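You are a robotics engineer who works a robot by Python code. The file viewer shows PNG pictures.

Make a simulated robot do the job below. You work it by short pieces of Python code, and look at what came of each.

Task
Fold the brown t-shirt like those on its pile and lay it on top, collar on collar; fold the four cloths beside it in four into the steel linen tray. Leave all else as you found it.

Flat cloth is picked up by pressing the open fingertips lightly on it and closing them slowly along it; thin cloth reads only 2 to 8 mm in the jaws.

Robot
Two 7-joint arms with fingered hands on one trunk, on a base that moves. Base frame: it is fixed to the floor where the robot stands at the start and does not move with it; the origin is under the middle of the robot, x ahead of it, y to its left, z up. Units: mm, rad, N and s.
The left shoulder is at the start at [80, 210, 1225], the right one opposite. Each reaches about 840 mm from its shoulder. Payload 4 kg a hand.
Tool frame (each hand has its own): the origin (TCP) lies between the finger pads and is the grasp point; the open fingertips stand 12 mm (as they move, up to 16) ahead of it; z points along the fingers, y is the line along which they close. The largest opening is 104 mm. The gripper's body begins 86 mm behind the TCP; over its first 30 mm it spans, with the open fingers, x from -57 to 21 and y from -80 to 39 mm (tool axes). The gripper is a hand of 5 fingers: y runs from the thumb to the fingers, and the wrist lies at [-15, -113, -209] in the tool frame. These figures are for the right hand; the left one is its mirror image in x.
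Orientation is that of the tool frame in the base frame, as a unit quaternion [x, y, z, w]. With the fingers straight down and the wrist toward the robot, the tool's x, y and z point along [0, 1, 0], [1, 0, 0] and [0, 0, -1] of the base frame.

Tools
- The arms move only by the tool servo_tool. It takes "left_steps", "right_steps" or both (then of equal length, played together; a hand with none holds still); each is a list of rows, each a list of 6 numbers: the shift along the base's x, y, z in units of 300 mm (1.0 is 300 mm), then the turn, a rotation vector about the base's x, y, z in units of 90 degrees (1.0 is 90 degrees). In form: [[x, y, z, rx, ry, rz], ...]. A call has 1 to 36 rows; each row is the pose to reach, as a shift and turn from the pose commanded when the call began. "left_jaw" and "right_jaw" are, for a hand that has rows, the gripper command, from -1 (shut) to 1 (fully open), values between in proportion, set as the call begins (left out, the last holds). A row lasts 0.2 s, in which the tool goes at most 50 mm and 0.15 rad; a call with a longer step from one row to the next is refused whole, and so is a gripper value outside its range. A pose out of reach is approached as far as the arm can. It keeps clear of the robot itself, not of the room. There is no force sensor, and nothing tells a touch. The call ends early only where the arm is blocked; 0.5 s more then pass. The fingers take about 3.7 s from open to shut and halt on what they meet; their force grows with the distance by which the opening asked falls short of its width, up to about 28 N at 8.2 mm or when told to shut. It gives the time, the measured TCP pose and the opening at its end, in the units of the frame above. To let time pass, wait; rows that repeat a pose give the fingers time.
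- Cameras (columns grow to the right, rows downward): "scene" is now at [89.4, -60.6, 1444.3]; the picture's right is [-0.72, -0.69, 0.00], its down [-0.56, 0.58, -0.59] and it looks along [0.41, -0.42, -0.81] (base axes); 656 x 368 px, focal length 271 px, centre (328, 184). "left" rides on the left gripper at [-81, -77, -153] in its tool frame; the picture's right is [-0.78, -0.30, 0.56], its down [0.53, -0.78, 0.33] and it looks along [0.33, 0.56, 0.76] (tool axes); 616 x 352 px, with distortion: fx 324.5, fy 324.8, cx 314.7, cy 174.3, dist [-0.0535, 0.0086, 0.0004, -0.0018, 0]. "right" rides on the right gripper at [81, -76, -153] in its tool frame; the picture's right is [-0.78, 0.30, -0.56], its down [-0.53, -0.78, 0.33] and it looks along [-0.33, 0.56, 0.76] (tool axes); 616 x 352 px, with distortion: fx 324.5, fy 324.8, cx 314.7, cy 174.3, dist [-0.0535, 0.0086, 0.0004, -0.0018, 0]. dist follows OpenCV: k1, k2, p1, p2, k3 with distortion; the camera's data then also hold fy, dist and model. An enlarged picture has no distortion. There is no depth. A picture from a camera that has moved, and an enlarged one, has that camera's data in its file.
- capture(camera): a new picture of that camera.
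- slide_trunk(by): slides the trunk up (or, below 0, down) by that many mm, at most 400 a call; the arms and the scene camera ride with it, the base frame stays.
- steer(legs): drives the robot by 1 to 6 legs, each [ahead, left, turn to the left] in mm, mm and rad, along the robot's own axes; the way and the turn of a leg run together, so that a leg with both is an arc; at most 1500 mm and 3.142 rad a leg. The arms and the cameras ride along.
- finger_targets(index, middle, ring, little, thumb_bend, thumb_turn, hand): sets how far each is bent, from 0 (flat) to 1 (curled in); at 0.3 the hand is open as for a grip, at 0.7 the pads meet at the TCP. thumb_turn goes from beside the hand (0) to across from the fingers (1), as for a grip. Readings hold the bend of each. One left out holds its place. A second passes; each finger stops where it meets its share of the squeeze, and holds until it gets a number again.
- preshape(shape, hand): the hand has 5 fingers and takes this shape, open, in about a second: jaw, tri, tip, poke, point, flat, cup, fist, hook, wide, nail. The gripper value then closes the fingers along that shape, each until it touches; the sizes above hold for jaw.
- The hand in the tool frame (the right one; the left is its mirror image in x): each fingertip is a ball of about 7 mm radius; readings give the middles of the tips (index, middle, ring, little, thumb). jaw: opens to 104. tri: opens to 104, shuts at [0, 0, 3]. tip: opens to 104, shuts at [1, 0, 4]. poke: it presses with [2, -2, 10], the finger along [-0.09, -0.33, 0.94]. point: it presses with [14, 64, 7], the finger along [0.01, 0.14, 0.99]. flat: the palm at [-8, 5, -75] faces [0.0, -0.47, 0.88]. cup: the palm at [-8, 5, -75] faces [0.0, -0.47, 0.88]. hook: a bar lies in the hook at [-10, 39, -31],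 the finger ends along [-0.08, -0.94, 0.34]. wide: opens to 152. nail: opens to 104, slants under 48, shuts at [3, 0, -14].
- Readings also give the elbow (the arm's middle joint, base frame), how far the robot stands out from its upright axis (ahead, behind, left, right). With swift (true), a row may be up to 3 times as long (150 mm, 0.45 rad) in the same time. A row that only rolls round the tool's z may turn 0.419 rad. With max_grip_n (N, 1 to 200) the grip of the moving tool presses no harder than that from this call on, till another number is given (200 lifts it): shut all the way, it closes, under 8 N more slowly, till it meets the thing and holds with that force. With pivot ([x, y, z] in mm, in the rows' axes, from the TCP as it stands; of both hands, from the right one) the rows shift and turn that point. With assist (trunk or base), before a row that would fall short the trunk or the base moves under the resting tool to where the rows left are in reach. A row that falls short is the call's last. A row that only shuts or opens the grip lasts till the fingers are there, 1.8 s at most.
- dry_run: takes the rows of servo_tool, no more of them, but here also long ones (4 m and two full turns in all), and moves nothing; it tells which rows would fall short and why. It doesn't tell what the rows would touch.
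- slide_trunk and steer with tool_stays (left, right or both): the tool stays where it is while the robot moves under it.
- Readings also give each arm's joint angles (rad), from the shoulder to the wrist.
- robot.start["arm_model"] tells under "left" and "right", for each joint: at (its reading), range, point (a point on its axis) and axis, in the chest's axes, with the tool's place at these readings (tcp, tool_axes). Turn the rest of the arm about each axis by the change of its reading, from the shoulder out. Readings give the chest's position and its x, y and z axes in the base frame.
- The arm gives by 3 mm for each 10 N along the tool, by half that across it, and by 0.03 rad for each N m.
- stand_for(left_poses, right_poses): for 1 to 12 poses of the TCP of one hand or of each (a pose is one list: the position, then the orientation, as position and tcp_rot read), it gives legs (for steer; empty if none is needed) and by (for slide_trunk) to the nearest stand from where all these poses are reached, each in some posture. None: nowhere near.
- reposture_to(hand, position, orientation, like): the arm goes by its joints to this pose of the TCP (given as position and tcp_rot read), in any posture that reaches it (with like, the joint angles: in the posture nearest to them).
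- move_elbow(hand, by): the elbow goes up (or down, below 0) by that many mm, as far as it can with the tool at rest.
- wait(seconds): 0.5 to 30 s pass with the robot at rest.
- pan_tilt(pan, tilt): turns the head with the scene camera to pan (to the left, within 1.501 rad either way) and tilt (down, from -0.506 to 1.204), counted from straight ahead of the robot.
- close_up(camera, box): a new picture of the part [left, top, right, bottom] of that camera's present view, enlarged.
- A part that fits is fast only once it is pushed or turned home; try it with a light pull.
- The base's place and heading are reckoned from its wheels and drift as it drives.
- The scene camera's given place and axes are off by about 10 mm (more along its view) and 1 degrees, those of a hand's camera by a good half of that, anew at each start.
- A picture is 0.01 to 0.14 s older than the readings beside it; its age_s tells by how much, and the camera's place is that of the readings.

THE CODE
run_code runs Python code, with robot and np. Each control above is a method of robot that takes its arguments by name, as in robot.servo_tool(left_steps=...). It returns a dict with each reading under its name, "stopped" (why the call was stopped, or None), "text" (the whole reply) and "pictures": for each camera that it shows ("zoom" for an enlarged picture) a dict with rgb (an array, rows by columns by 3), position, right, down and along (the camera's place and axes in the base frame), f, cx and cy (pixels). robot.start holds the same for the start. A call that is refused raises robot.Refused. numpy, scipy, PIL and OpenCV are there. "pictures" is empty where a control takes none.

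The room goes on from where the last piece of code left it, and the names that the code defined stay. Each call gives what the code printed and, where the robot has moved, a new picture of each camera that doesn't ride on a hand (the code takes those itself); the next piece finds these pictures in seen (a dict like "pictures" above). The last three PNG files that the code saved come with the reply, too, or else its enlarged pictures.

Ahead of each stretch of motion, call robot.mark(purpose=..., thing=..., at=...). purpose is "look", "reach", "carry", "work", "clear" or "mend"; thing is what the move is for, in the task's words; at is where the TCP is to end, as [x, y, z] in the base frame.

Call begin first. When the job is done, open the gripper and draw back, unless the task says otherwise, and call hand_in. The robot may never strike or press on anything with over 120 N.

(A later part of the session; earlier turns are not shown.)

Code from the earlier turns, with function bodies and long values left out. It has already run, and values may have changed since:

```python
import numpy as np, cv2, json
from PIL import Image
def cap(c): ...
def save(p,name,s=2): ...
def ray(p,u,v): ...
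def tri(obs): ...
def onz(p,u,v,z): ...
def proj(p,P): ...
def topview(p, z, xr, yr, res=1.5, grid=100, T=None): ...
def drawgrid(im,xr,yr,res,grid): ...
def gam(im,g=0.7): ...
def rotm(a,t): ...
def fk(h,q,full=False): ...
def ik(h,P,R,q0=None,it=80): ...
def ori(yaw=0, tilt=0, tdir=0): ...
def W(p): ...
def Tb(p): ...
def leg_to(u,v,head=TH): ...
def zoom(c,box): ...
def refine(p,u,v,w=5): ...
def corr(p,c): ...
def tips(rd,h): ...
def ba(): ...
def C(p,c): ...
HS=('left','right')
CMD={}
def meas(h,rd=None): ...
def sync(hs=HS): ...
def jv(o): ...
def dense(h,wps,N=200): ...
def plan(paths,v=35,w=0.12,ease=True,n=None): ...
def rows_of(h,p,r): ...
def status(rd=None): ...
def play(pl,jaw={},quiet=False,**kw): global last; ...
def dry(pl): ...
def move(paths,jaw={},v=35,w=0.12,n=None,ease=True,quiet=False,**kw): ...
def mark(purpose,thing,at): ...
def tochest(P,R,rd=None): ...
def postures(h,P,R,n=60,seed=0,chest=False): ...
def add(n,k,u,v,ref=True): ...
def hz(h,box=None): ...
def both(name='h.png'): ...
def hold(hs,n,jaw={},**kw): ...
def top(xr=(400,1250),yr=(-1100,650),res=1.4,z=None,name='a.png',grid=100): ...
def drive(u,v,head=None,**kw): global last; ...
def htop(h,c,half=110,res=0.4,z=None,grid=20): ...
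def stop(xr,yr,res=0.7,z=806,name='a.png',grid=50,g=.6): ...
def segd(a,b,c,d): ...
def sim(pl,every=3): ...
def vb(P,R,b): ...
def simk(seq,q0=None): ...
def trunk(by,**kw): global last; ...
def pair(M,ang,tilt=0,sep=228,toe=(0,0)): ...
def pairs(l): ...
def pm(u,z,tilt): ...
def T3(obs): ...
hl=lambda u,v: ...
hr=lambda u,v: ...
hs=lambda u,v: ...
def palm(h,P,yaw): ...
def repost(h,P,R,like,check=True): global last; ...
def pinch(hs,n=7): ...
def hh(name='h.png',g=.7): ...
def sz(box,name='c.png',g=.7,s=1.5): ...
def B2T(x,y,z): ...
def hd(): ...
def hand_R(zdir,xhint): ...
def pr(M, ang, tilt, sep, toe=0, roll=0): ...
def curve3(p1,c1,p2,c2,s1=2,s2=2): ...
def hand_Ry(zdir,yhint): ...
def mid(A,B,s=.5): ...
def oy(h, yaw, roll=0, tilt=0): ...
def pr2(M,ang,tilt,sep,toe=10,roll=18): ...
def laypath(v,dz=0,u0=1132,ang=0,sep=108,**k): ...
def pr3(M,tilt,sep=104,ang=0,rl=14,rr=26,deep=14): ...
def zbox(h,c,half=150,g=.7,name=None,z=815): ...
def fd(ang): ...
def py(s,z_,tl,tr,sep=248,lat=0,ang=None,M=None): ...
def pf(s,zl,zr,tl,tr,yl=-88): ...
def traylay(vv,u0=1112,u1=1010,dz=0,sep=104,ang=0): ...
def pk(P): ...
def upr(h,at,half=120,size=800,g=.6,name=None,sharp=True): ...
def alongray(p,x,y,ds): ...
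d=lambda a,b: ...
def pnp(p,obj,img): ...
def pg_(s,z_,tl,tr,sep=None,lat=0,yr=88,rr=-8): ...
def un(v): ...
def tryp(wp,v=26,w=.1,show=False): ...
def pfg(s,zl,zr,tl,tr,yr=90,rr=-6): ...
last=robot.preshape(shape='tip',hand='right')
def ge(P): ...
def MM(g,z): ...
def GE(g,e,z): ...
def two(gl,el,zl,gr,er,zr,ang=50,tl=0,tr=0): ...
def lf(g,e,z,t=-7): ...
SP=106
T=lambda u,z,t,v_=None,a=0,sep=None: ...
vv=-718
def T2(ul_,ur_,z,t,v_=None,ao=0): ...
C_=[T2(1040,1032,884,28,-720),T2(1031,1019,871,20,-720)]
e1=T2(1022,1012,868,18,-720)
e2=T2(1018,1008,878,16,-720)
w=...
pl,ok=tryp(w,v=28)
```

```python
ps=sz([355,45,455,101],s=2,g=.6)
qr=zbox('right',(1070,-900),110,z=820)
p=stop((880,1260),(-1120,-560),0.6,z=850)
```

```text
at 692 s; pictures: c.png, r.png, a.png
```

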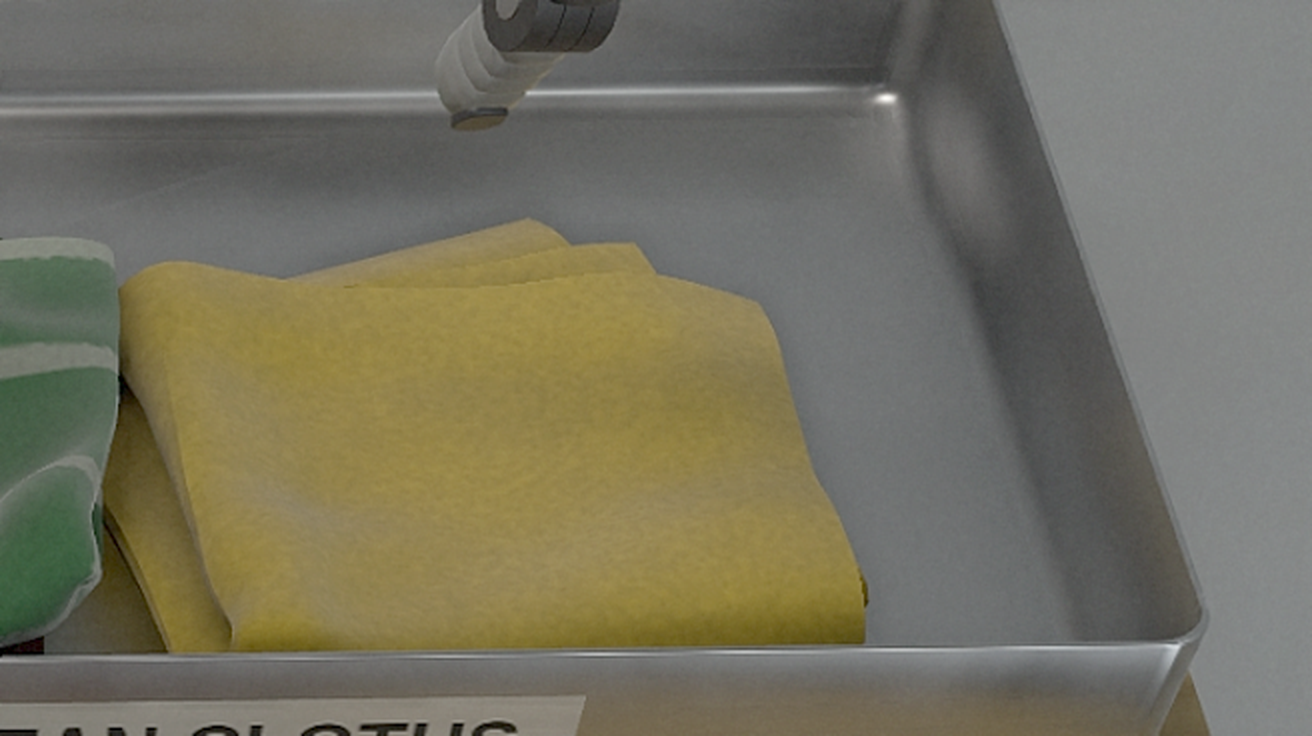

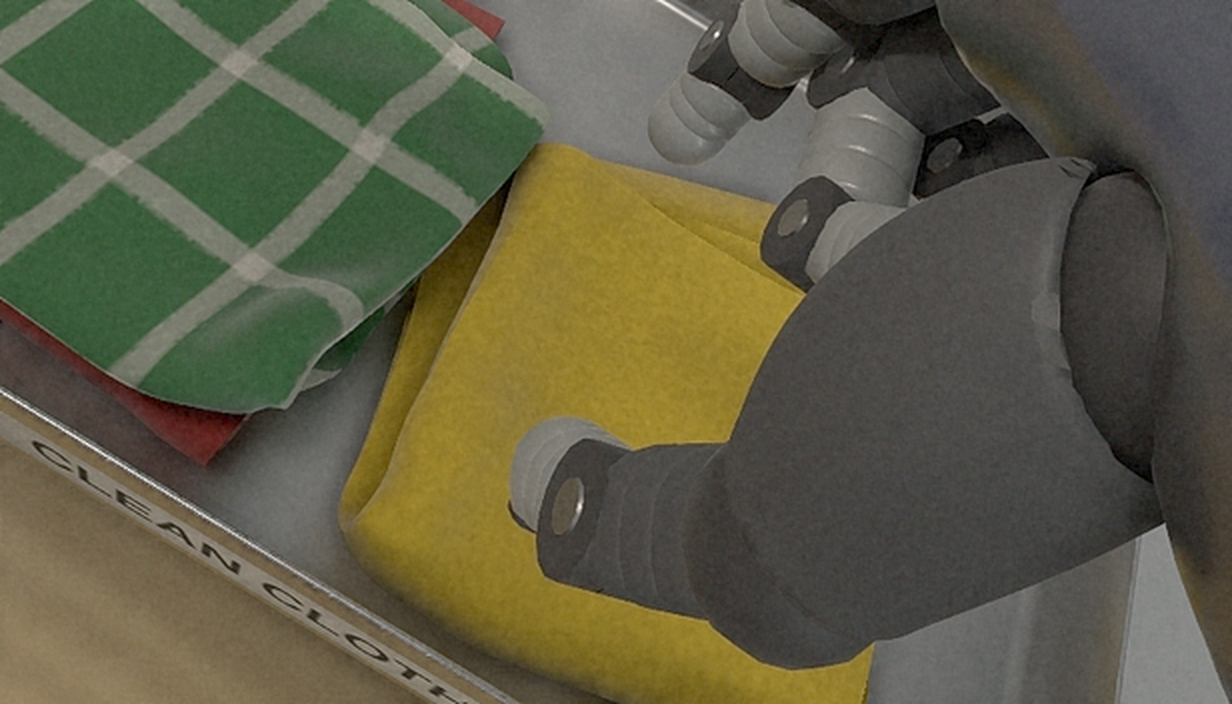

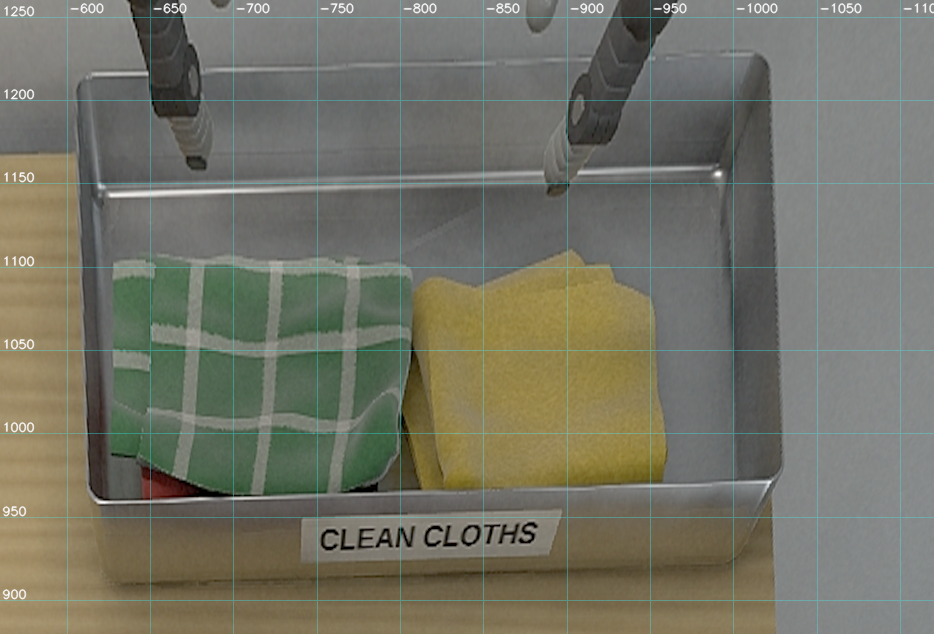

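```python
import inspect
status()
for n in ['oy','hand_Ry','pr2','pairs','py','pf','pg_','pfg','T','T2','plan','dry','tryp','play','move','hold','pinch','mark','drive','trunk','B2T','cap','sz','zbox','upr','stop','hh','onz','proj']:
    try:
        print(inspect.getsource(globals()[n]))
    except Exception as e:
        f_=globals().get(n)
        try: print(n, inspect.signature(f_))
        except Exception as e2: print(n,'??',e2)
```

```text
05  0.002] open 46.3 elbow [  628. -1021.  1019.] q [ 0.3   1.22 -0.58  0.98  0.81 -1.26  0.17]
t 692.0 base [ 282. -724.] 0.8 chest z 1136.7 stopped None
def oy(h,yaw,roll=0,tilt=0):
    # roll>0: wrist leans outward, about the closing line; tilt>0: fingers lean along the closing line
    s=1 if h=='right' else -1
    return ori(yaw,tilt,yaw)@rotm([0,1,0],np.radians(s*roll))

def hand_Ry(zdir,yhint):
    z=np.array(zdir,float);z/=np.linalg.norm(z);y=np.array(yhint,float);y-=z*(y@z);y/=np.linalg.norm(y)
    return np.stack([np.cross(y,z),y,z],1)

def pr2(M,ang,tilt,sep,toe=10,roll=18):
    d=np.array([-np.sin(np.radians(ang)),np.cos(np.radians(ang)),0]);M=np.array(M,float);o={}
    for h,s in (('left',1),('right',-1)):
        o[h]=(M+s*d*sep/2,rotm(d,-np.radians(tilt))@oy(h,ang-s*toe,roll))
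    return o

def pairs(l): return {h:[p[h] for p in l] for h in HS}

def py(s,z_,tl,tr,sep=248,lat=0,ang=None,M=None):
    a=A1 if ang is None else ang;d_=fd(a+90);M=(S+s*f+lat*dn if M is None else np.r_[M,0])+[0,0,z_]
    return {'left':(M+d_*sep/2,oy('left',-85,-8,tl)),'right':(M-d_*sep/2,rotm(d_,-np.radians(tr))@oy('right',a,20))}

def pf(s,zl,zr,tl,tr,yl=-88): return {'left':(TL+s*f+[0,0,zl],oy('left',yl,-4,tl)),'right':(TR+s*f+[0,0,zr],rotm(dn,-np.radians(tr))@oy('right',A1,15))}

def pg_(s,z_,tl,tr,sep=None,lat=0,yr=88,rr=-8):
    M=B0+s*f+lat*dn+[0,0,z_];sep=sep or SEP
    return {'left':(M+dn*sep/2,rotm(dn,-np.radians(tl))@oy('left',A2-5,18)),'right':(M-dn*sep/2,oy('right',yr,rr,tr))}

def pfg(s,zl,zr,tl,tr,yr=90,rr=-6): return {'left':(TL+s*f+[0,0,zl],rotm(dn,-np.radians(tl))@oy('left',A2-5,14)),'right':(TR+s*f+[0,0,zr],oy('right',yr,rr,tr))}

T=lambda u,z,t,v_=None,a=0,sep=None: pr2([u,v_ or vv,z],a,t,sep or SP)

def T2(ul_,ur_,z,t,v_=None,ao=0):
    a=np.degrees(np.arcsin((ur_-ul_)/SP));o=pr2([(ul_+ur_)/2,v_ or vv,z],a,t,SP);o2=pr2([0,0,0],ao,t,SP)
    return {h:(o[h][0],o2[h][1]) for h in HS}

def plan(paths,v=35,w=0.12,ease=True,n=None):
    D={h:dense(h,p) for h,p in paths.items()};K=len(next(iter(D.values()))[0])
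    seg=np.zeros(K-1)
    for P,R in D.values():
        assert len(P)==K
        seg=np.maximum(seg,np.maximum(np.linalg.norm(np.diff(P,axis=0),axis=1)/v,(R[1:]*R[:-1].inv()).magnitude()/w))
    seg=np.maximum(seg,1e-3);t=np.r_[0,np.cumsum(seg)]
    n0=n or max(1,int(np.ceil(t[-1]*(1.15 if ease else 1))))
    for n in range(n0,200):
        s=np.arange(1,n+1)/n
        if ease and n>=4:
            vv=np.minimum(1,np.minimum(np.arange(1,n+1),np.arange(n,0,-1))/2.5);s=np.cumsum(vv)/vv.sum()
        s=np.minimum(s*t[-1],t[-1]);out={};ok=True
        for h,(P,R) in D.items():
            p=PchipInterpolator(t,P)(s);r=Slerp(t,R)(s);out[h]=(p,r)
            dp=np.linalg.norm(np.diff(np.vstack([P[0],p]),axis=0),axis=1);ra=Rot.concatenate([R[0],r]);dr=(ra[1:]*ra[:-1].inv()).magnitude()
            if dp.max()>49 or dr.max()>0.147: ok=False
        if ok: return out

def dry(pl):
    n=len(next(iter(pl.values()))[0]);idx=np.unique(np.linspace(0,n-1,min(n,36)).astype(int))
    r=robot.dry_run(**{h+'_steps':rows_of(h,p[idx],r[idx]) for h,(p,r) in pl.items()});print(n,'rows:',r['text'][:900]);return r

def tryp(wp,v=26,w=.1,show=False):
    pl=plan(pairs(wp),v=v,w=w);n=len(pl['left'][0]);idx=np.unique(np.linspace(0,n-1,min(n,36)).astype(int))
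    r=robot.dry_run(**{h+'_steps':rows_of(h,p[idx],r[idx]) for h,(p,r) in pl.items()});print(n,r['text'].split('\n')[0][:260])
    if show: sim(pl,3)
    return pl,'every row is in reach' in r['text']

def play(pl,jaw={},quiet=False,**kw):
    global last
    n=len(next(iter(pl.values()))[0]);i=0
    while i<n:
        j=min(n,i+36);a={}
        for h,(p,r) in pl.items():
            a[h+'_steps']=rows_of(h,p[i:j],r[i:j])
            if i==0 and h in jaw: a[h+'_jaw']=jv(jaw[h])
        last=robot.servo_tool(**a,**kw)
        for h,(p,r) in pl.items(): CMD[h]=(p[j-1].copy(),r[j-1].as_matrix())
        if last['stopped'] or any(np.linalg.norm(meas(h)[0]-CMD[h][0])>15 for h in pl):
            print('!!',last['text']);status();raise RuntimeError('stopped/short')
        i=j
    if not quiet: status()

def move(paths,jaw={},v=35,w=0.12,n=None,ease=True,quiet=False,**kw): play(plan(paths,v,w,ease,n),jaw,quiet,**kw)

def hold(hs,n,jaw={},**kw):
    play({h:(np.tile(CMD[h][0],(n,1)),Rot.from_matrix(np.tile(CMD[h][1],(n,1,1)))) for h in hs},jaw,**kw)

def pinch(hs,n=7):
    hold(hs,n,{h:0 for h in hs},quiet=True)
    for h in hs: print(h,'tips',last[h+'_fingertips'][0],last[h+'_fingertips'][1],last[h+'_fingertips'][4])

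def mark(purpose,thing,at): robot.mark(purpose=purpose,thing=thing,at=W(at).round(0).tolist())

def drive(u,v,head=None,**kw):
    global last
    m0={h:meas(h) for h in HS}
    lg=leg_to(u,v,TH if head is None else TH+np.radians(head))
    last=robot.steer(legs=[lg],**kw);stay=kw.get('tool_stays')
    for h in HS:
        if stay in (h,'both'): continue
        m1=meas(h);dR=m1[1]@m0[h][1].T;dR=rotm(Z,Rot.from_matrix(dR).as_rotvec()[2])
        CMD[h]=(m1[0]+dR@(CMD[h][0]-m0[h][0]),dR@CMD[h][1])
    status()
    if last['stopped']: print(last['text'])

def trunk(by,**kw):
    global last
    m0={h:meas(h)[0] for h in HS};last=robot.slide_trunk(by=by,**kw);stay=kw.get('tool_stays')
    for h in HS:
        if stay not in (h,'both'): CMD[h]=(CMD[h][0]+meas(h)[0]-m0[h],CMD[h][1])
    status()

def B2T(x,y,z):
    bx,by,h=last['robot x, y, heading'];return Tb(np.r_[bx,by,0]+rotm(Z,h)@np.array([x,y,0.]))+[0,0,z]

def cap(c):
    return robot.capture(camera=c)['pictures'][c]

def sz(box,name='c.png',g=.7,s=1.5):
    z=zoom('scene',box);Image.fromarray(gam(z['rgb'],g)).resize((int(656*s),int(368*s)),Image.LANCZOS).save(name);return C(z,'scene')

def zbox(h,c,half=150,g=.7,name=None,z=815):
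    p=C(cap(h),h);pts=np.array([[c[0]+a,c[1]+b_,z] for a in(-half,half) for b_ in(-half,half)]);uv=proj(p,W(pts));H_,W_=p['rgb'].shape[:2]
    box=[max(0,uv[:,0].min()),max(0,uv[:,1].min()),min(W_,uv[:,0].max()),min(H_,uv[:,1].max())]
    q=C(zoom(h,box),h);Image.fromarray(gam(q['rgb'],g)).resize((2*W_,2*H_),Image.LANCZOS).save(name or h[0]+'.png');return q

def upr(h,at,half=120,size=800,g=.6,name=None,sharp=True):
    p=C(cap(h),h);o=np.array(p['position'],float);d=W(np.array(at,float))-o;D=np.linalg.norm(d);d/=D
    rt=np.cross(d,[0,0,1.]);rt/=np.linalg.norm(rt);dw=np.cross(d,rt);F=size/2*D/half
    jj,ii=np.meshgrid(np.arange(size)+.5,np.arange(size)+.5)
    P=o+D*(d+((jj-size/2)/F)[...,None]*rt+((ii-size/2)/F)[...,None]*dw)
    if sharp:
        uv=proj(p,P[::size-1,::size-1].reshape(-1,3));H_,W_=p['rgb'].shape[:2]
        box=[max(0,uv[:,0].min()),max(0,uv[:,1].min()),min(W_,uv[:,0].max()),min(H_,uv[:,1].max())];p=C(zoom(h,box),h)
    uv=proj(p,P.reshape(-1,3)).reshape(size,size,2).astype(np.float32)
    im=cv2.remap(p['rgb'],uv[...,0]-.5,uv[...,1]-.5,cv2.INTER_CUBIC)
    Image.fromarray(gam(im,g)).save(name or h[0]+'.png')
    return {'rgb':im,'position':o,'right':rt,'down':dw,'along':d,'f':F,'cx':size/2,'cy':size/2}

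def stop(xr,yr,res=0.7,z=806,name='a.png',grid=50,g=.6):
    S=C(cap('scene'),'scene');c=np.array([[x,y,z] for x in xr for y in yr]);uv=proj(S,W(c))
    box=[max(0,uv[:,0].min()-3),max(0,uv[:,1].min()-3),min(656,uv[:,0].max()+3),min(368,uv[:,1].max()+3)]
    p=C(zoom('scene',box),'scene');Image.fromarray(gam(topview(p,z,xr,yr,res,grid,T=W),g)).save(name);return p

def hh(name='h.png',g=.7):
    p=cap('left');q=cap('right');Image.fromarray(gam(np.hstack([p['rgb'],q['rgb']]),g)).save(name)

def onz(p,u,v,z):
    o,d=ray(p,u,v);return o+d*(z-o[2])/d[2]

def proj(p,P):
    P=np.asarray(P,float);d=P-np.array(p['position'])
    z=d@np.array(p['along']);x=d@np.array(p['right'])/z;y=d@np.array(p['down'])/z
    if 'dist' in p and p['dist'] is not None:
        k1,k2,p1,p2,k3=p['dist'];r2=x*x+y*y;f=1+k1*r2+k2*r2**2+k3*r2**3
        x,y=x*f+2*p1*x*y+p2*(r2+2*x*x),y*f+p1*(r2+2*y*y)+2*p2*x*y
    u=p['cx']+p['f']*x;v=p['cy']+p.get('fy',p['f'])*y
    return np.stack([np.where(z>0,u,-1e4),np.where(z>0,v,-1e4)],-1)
at 692 s; pictures: none, as the robot has not moved
```

```python
status()
p=C(cap('scene'),'scene');Image.fromarray(gam(p['rgb'],.7)).resize((1312,736),Image.LANCZOS).save('s.png')
q=stop((880,1260),(-1120,-560),0.6,z=820,name='a.png')
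hh()
```

```text
left [1008.3 -692.5  986.4] err [-1.7 -2.5  1.4] [ 0.001  0.001 -0.001] open 45.6 elbow [ 639. -509. 1025.] q [-0.03  1.25 -0.36  0.82  0.53 -1.23  0.22]
right [ 998.9 -848.2  985.1] err [-1.1  1.8  0.1] [-0.002 -0.005  0.002] open 46.3 elbow [  628. -1021.  1019.] q [ 0.3   1.22 -0.58  0.98  0.81 -1.26  0.17]
t 692.0 base [ 282. -724.] 0.8 chest z 1136.7 stopped None
at 692 s; pictures: s.png, a.png, h.png
```

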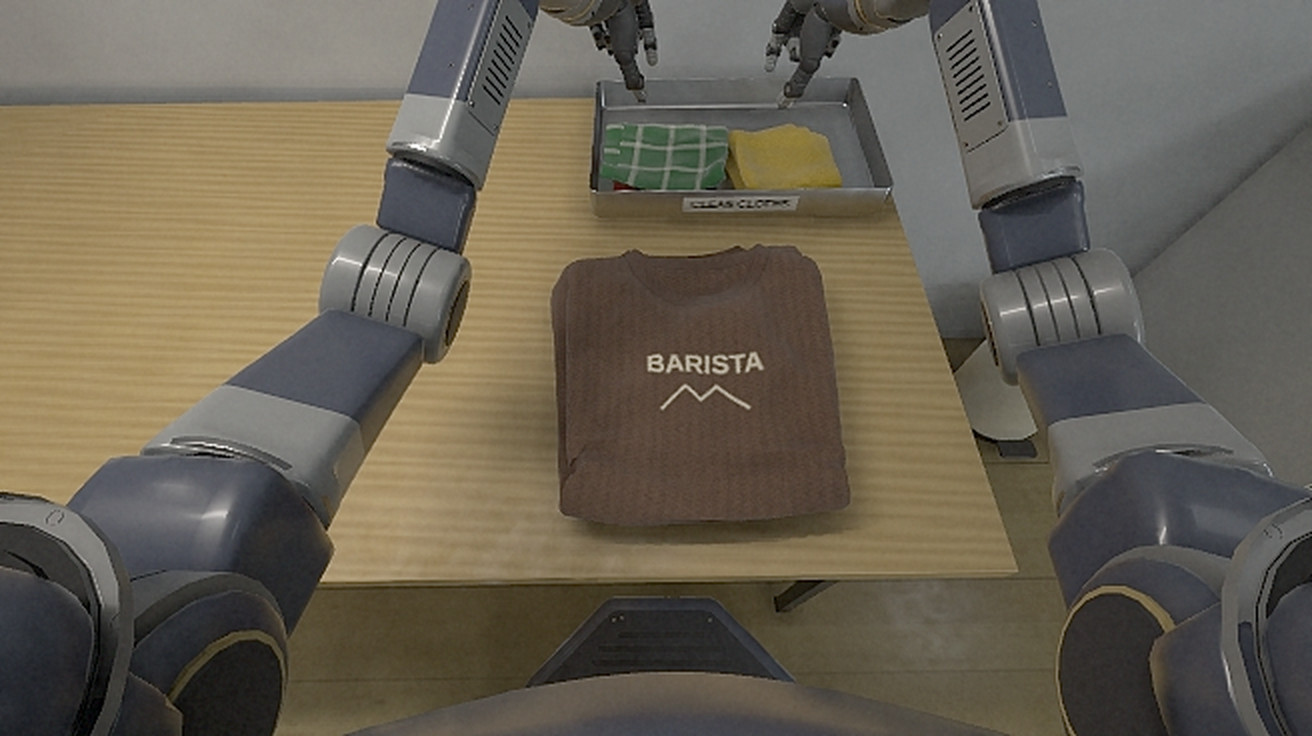

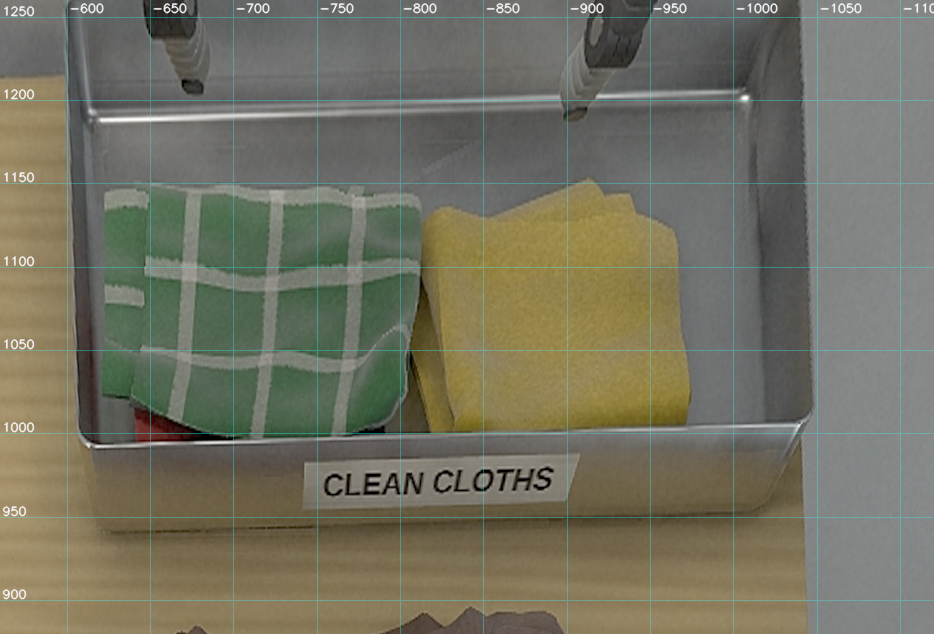

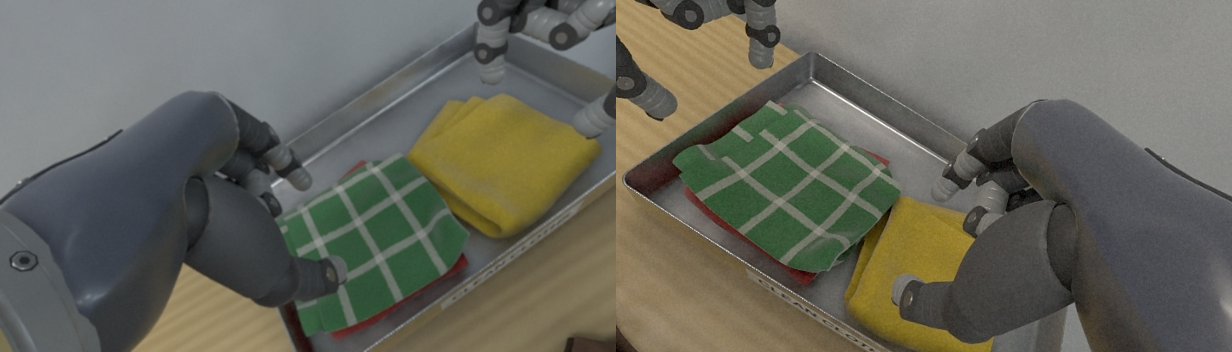

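```python
import linecache
ps=sz([350,50,440,105],'s.png',s=2,g=.8)
Lz=zbox('left',(1080,-900),90,z=817)
print(last['left_joint angles'],last['right_joint angles'],last['chest position'])
```

```text
[-0.031, 1.253, -0.36, 0.817, 0.532, -1.234, 0.223] [0.305, 1.222, -0.585, 0.976, 0.813, -1.262, 0.173] [-18.1, -777.2, 1136.7]
at 692 s; pictures: s.png, l.png
```

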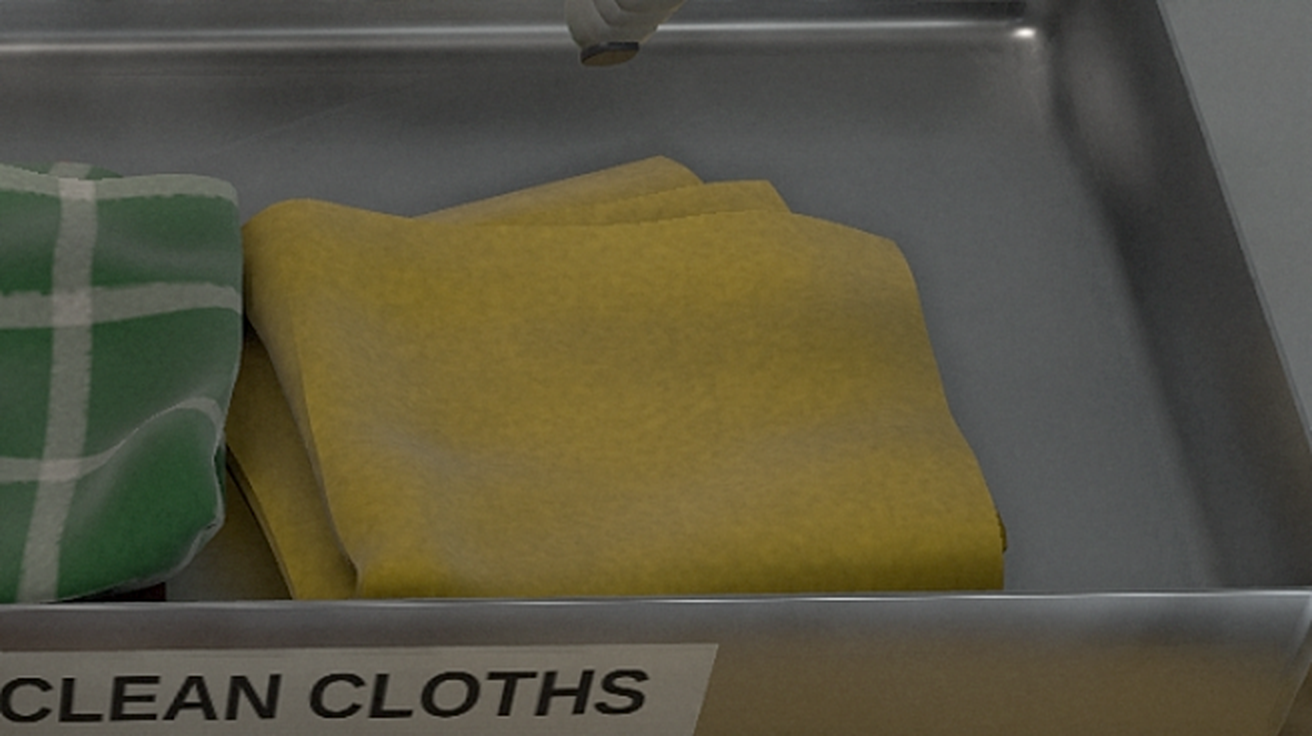

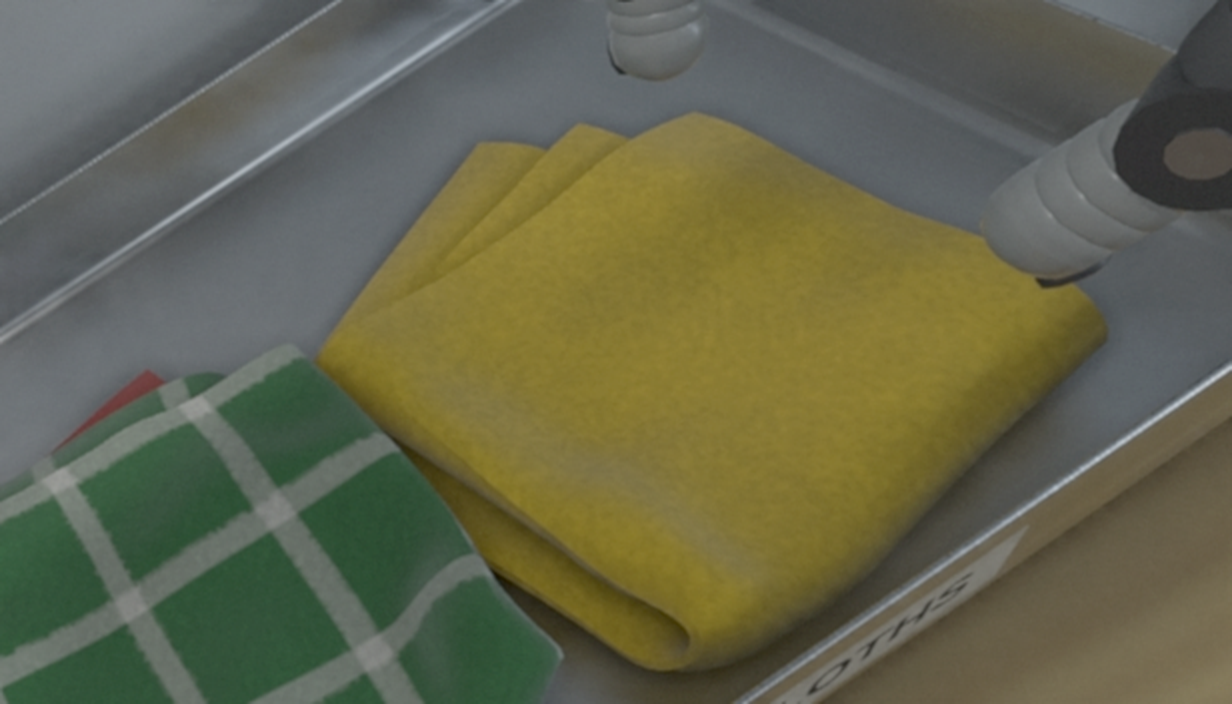

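```python
for a,b_ in [((897,240),(695,113)),((769,181),(582,124)),((660,156),(479,143)),((1004,560),(1108,335))]:
    print(T3([(ps,a[0]/2,a[1]/2),(Lz,b_[0]/2,b_[1]/2)]))
for tz in (1137,1100,1060):
    bb=(282,-724,0.8,tz)
    for (P,R,nm) in [([1098,-945,818],oy('right',-45,25,0),'y-45 r25'),([1098,-945,818],oy('right',-30,20,4),'y-30 r20 t4'),([1098,-945,818],oy('right',-45,15,6),'y-45 r15 t6'),([1098,-945,818],oy('right',35,-28,0),'y35 r-28'),([1090,-945,818],oy('right',0,0,8),'y0 t8')]:
        print(nm,end=' ');simk([(bb,{'right':(np.array(P,float),R)})])
```

```text
(array([1125.5, -965.9,  816.8]), [0.6, 0.6])
(array([1143.9, -938.2,  819.2]), [0.2, 0.2])
(array([1169. , -917.8,  808. ]), [0.0, 0.0])
(array([ 995.5, -963.5,  832.7]), [3.7, 3.7])
y-45 r25 (282, -724, 0.8, 1137)  l [ 724.   22. -149.] e0/0.00 elb[ 358.  209. -110.] q4 0.80 q6 -1.22 | r [ 813. -232. -319.] e0/0.00 elb[ 363. -233.  -93.] q4 0.08 q6 -0.66 | gap 85 4 4
y-30 r20 t4 (282, -724, 0.8, 1137)  l [ 724.   22. -149.] e0/0.00 elb[ 358.  209. -110.] q4 0.80 q6 -1.22 | r [ 813. -232. -319.] e0/0.00 elb[ 363. -240.  -91.] q4 0.06 q6 -0.58 | gap 86 4 4
y-45 r15 t6 (282, -724, 0.8, 1137)  l [ 724.   22. -149.] e0/0.00 elb[ 358.  209. -110.] q4 0.80 q6 -1.22 | r [ 813. -232. -319.] e7/0.01 elb[ 365. -216.  -87.] q4 0.05 q6 -0.74 | gap 81 4 4
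y35 r-28 (282, -724, 0.8, 1137)  l [ 724.   22. -149.] e0/0.00 elb[ 358.  209. -110.] q4 0.80 q6 -1.22 | r [ 813. -232. -319.] e7/0.01 elb[ 365. -236.  -84.] q4 0.05 q6 -0.58 | gap 84 4 4
y0 t8 (282, -724, 0.8, 1137)  l [ 724.   22. -149.] e0/0.00 elb[ 358.  209. -110.] q4 0.80 q6 -1.22 | r [ 805. -232. -319.] e1/0.00 elb[ 364. -244.  -86.] q4 0.06 q6 -0.59 | gap 85 4 4
y-45 r25 (282, -724, 0.8, 1100)  l [ 724.   22. -149.] e0/0.00 elb[ 358.  209. -110.] q4 0.80 q6 -1.22 | r [ 813. -232. -282.] e0/0.00 elb[ 361. -246.  -95.] q4 0.24 q6 -0.79 | gap 85 4 4
y-30 r20 t4 (282, -724, 0.8, 1100)  l [ 724.   22. -149.] e0/0.00 elb[ 358.  209. -110.] q4 0.80 q6 -1.22 | r [ 813. -232. -282.] e0/0.00 elb[ 360. -255.  -93.] q4 0.23 q6 -0.72 | gap 86 4 4
y-45 r15 t6 (282, -724, 0.8, 1100)  l [ 724.   22. -149.] e0/0.00 elb[ 358.  209. -110.] q4 0.80 q6 -1.22 | r [ 813. -232. -282.] e2/0.00 elb[ 370. -215.  -69.] q4 0.05 q6 -0.80 | gap 81 4 4
y35 r-28 (282, -724, 0.8, 1100)  l [ 724.   22. -149.] e0/0.00 elb[ 358.  209. -110.] q4 0.80 q6 -1.22 | r [ 813. -232. -282.] e1/0.00 elb[ 370. -236.  -66.] q4 0.05 q6 -0.65 | gap 83 4 4
y0 t8 (282, -724, 0.8, 1100)  l [ 724.   22. -149.] e0/0.00 elb[ 358.  209. -110.] q4 0.80 q6 -1.22 | r [ 805. -232. -282.] e0/0.00 elb[ 363. -257.  -84.] q4 0.20 q6 -0.71 | gap 85 4 4
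y-45 r25 (282, -724, 0.8, 1060)  l [ 724.   22. -149.] e0/0.00 elb[ 358.  209. -110.] q4 0.80 q6 -1.22 | r [ 813. -232. -242.] e0/0.00 elb[ 363. -254.  -86.] q4 0.33 q6 -0.90 | gap 84 4 4
y-30 r20 t4 (282, -724, 0.8, 1060)  l [ 724.   22. -149.] e0/0.00 elb[ 358.  209. -110.] q4 0.80 q6 -1.22 | r [ 813. -232. -242.] e0/0.00 elb[ 361. -263.  -85.] q4 0.32 q6 -0.83 | gap 85 4 4
y-45 r15 t6 (282, -724, 0.8, 1060)  l [ 724.   22. -149.] e0/0.00 elb[ 358.  209. -110.] q4 0.80 q6 -1.22 | r [ 813. -232. -242.] e0/0.00 elb[ 372. -224.  -60.] q4 0.15 q6 -0.91 | gap 80 4 4
y35 r-28 (282, -724, 0.8, 1060)  l [ 724.   22. -149.] e0/0.00 elb[ 358.  209. -110.] q4 0.80 q6 -1.22 | r [ 813. -232. -242.] e0/0.00 elb[ 371. -246.  -55.] q4 0.15 q6 -0.75 | gap 82 4 4
y0 t8 (282, -724, 0.8, 1060)  l [ 724.   22. -149.] e0/0.00 elb[ 358.  209. -110.] q4 0.80 q6 -1.22 | r [ 805. -232. -242.] e0/0.00 elb[ 364. -265.  -74.] q4 0.29 q6 -0.81 | gap 84 4 4
at 692 s; pictures: none, as the robot has not moved
```

```python
PC=np.array([1101,-939,823.]);OR=oy('right',-35,20,3)
mark('mend','yellow cloth',PC)
trunk(1095-last['chest position'][2])
pl=plan({'right':[([1060,-905,900],mid(CMD['right'][1],OR,.7)),(PC+[-2,1,25],OR)]},v=22)
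r=dry(pl);sim(pl,4)
r2=dry(plan({'right':[([1060,-905,900],mid(CMD['right'][1],OR,.7)),(PC+[-2,1,25],OR),(PC+[0,0,-3],OR)]},v=22))
if 'every row is in reach' in r['text'] and 'every row is in reach' in r2['text']:
    last=robot.preshape(shape='jaw',hand='right')
    play(pl,{'right':30})
    print(Tb(tips(last,'right')).round(0).tolist())
    Lz=zbox('left',(1090,-930),70,z=820);Rz=zbox('right',(1090,-930),70,z=820);ps=sz([360,45,450,105],'s.png',s=2,g=.8)
```

```text
left [1007.6 -693.2  945.4] err [-1.7 -2.5  1.4] [ 0. -0. -0.] open 45.6 elbow [ 639. -507.  985.] q [-0.03  1.25 -0.38  0.82  0.55 -1.23  0.23]
right [ 998.7 -848.4  944.7] err [-1.1  1.8  0.1] [-0.004 -0.007  0.003] open 46.3 elbow [  627. -1022.   979.] q [ 0.31  1.23 -0.6   0.98  0.82 -1.25  0.18]
t 693.2 base [ 282. -724.] 0.8 chest z 1096.4 stopped None
10 rows: every row is in reach
right fingertips at the last pose, as now bent (base frame): [[662.0, -1315.0, 845.0], [621.0, -1298.0, 887.0], [604.0, -1305.0, 890.0], [593.0, -1311.0, 892.0], [630.0, -1264.0, 842.0]]
0  l [1009. -691.  944.] e0/0.00 elb[ 358.  211. -110.] q4 0.80 q6 -1.22 | r [1005. -855.  942.] e0/0.00 elb[ 339. -304. -114.] q4 0.94 q6 -1.24 | gap 81 4 4
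4  l [1009. -691.  944.] e0/0.00 elb[ 358.  211. -110.] q4 0.80 q6 -1.22 | r [1052. -898.  908.] e0/0.00 elb[ 344. -293. -112.] q4 0.80 q6 -1.11 | gap 109 4 4
8  l [1009. -691.  944.] e0/0.00 elb[ 358.  211. -110.] q4 0.80 q6 -1.22 | r [1095. -935.  855.] e0/0.00 elb[ 359. -264.  -91.] q4 0.41 q6 -0.90 | gap 142 3 4
9  l [1009. -691.  944.] e0/0.00 elb[ 358.  211. -110.] q4 0.80 q6 -1.22 | r [1099. -938.  848.] e0/0.00 elb[ 362. -259.  -87.] q4 0.34 q6 -0.87 | gap 143 3 4
11 rows: every row is in reach
right fingertips at the last pose, as now bent (base frame): [[664.0, -1317.0, 817.0], [623.0, -1300.0, 859.0], [606.0, -1307.0, 862.0], [595.0, -1313.0, 864.0], [631.0, -1266.0, 814.0]]
left [1007.9 -692.7  944.8] err [-1.4 -1.9  0.8] [ 0.002  0.001 -0.003] open 45.6 elbow [ 639. -507.  985.] q [-0.02  1.25 -0.38  0.82  0.55 -1.23  0.23]
right [1098.5 -936.2  846.6] err [-0.5  1.8 -1.4] [-0.004 -0.     0.004] open 30.5 elbow [ 648. -976. 1004.] q [ 0.13  1.31 -0.63  0.38  0.33 -0.89  0.91]
t 696.7 base [ 282. -724.] 0.8 chest z 1096.3 stopped None
[[1121.0, -943.0, 846.0], [1111.0, -957.0, 840.0], [1104.0, -970.0, 838.0], [1094.0, -987.0, 845.0], [1080.0, -922.0, 843.0]]
at 697 s; pictures: scene, l.png, r.png, s.png
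```

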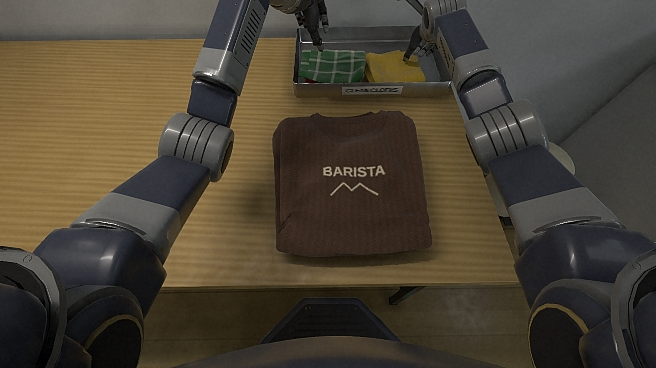

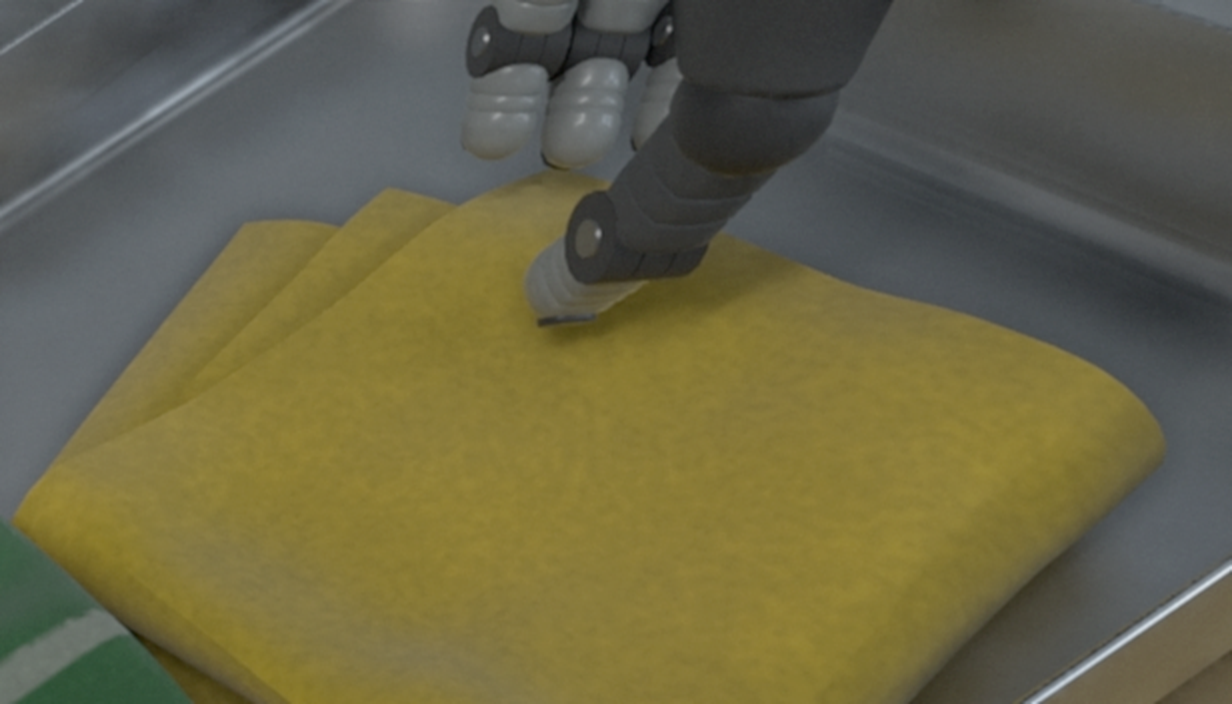

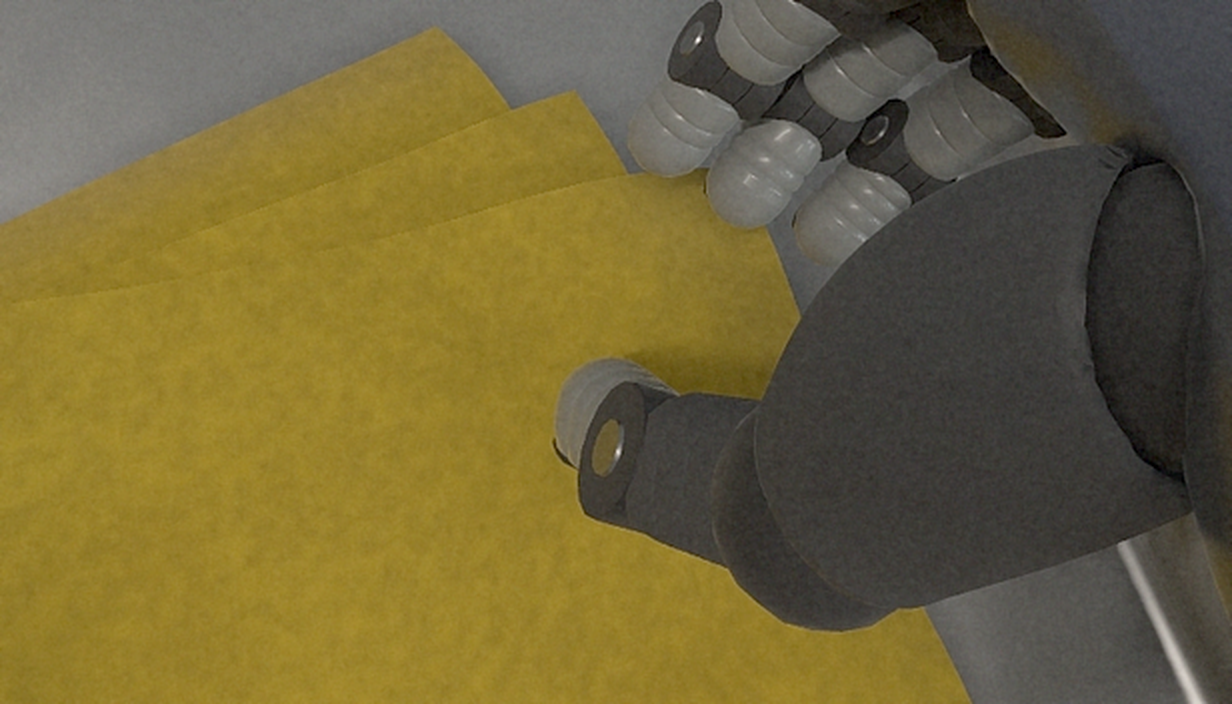

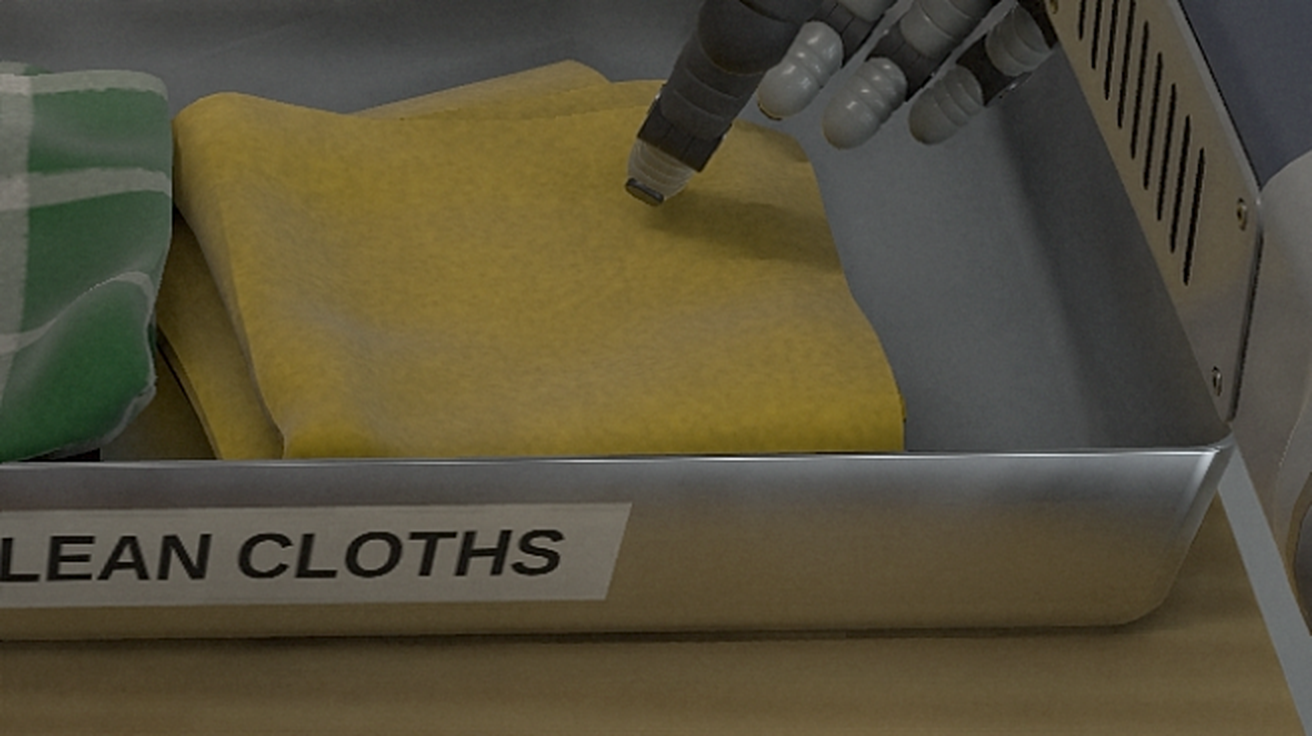

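```python
print(T3([(Lz,389/2,188/2),(Rz,576/2,92/2)]),T3([(Lz,245/2,224/2),(Rz,436/2,28/2)]))
print('far edge');curve3(Lz,[(520,180),(460,205),(400,252),(330,305),(250,357)],Rz,[(705,170),(630,174),(550,188),(450,221),(350,247),(200,272),(20,302)])
print('right edge');curve3(Lz,[(600,180),(760,245),(850,283),(950,308)],Rz,[(745,185),(768,230),(802,320),(860,460),(926,608),(970,700)])
```

```text
(array([1148.6, -941.8,  814.3]), [0.1, 0.1]) (array([1172.5, -920.3,  804.3]), [0.3, 0.3])
far edge
(520, 180) [([1127.3, -958.5, 817.0], 0.0)]
(460, 205) [([1126.2, -940.4, 822.5], 0.0)]
(400, 252) [([1126.5, -925.0, 819.2], 0.0)]
(330, 305) [([1122.4, -902.5, 821.8], 0.1)]
(250, 357) [([1121.1, -880.3, 822.9], 0.1)]
right edge
(600, 180) [([1117.0, -970.2, 814.8], 0.1)]
(760, 245) [([1077.0, -969.1, 820.2], 0.1)]
(850, 283) [([1058.1, -970.2, 820.9], 0.1)]
(950, 308) [([1038.1, -967.9, 828.8], 0.0)]
at 697 s; pictures: none, as the robot has not moved
```

```python
PC=np.array([1097.5,-940,823.]);OR=oy('right',-35,19,1.5)
r=dry(plan({'right':[(PC,OR)]}))
move({'right':[(PC,OR)]},v=9,max_grip_n=200);print(Tb(tips(last,'right')).round(1).tolist())
a=gam(zbox('left',PC[:2],60,z=820)['rgb'])
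pinch(['right'],7)
move({'right':[PC+[-10,4,45]]},v=14)
c=gam(zbox('left',PC[:2],70,z=840)['rgb']);Image.fromarray(np.vstack([a,c])).save('l.png');Rz=zbox('right',(1090,-930),70,z=840);ps=sz([360,45,450,105],'s.png',s=2,g=.8)
```

```text
1 rows: every row is in reach
right fingertips at the last pose, as now bent (base frame): [[661.0, -1307.0, 820.0], [647.0, -1316.0, 815.0], [634.0, -1325.0, 813.0], [619.0, -1337.0, 820.0], [632.0, -1272.0, 818.0]]
left [1007.4 -692.5  945. ] err [-1.9 -1.8  1. ] [ 0.002  0.001 -0.003] open 45.6 elbow [ 639. -507.  985.] q [-0.02  1.25 -0.38  0.82  0.55 -1.23  0.23]
right [1097.7 -937.2  826.6] err [0.2 2.8 3.6] [-0.002 -0.007  0.01 ] open 31.1 elbow [ 650. -969. 1007.] q [ 0.11  1.32 -0.62  0.27  0.35 -0.84  0.88]
t 698.0 base [ 282. -724.] 0.7 chest z 1096.4 stopped None
[[1119.8, -943.8, 825.8], [1110.0, -957.5, 819.9], [1103.2, -970.8, 817.4], [1093.0, -987.8, 825.2], [1080.9, -923.3, 823.4]]
right tips [5.3, 2.3, 3.9] [-12.1, -1.2, 1.5] [1.1, -5.0, 1.4]
left [1008.  -692.6  944.7] err [-1.3 -1.9  0.7] [ 0.001  0.001 -0.001] open 45.6 elbow [ 639. -507.  985.] q [-0.02  1.25 -0.38  0.82  0.55 -1.23  0.23]
right [1086.8 -934.4  867. ] err [-0.7  1.6 -1. ] [-0.004 -0.003  0.008] open 0.0 elbow [ 647. -984. 1003.] q [ 0.16  1.31 -0.62  0.48  0.32 -1.    0.9 ]
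t 701.2 base [ 282. -724.] 0.8 chest z 1096.3 stopped None
at 701 s; pictures: scene, l.png, r.png, s.png
```

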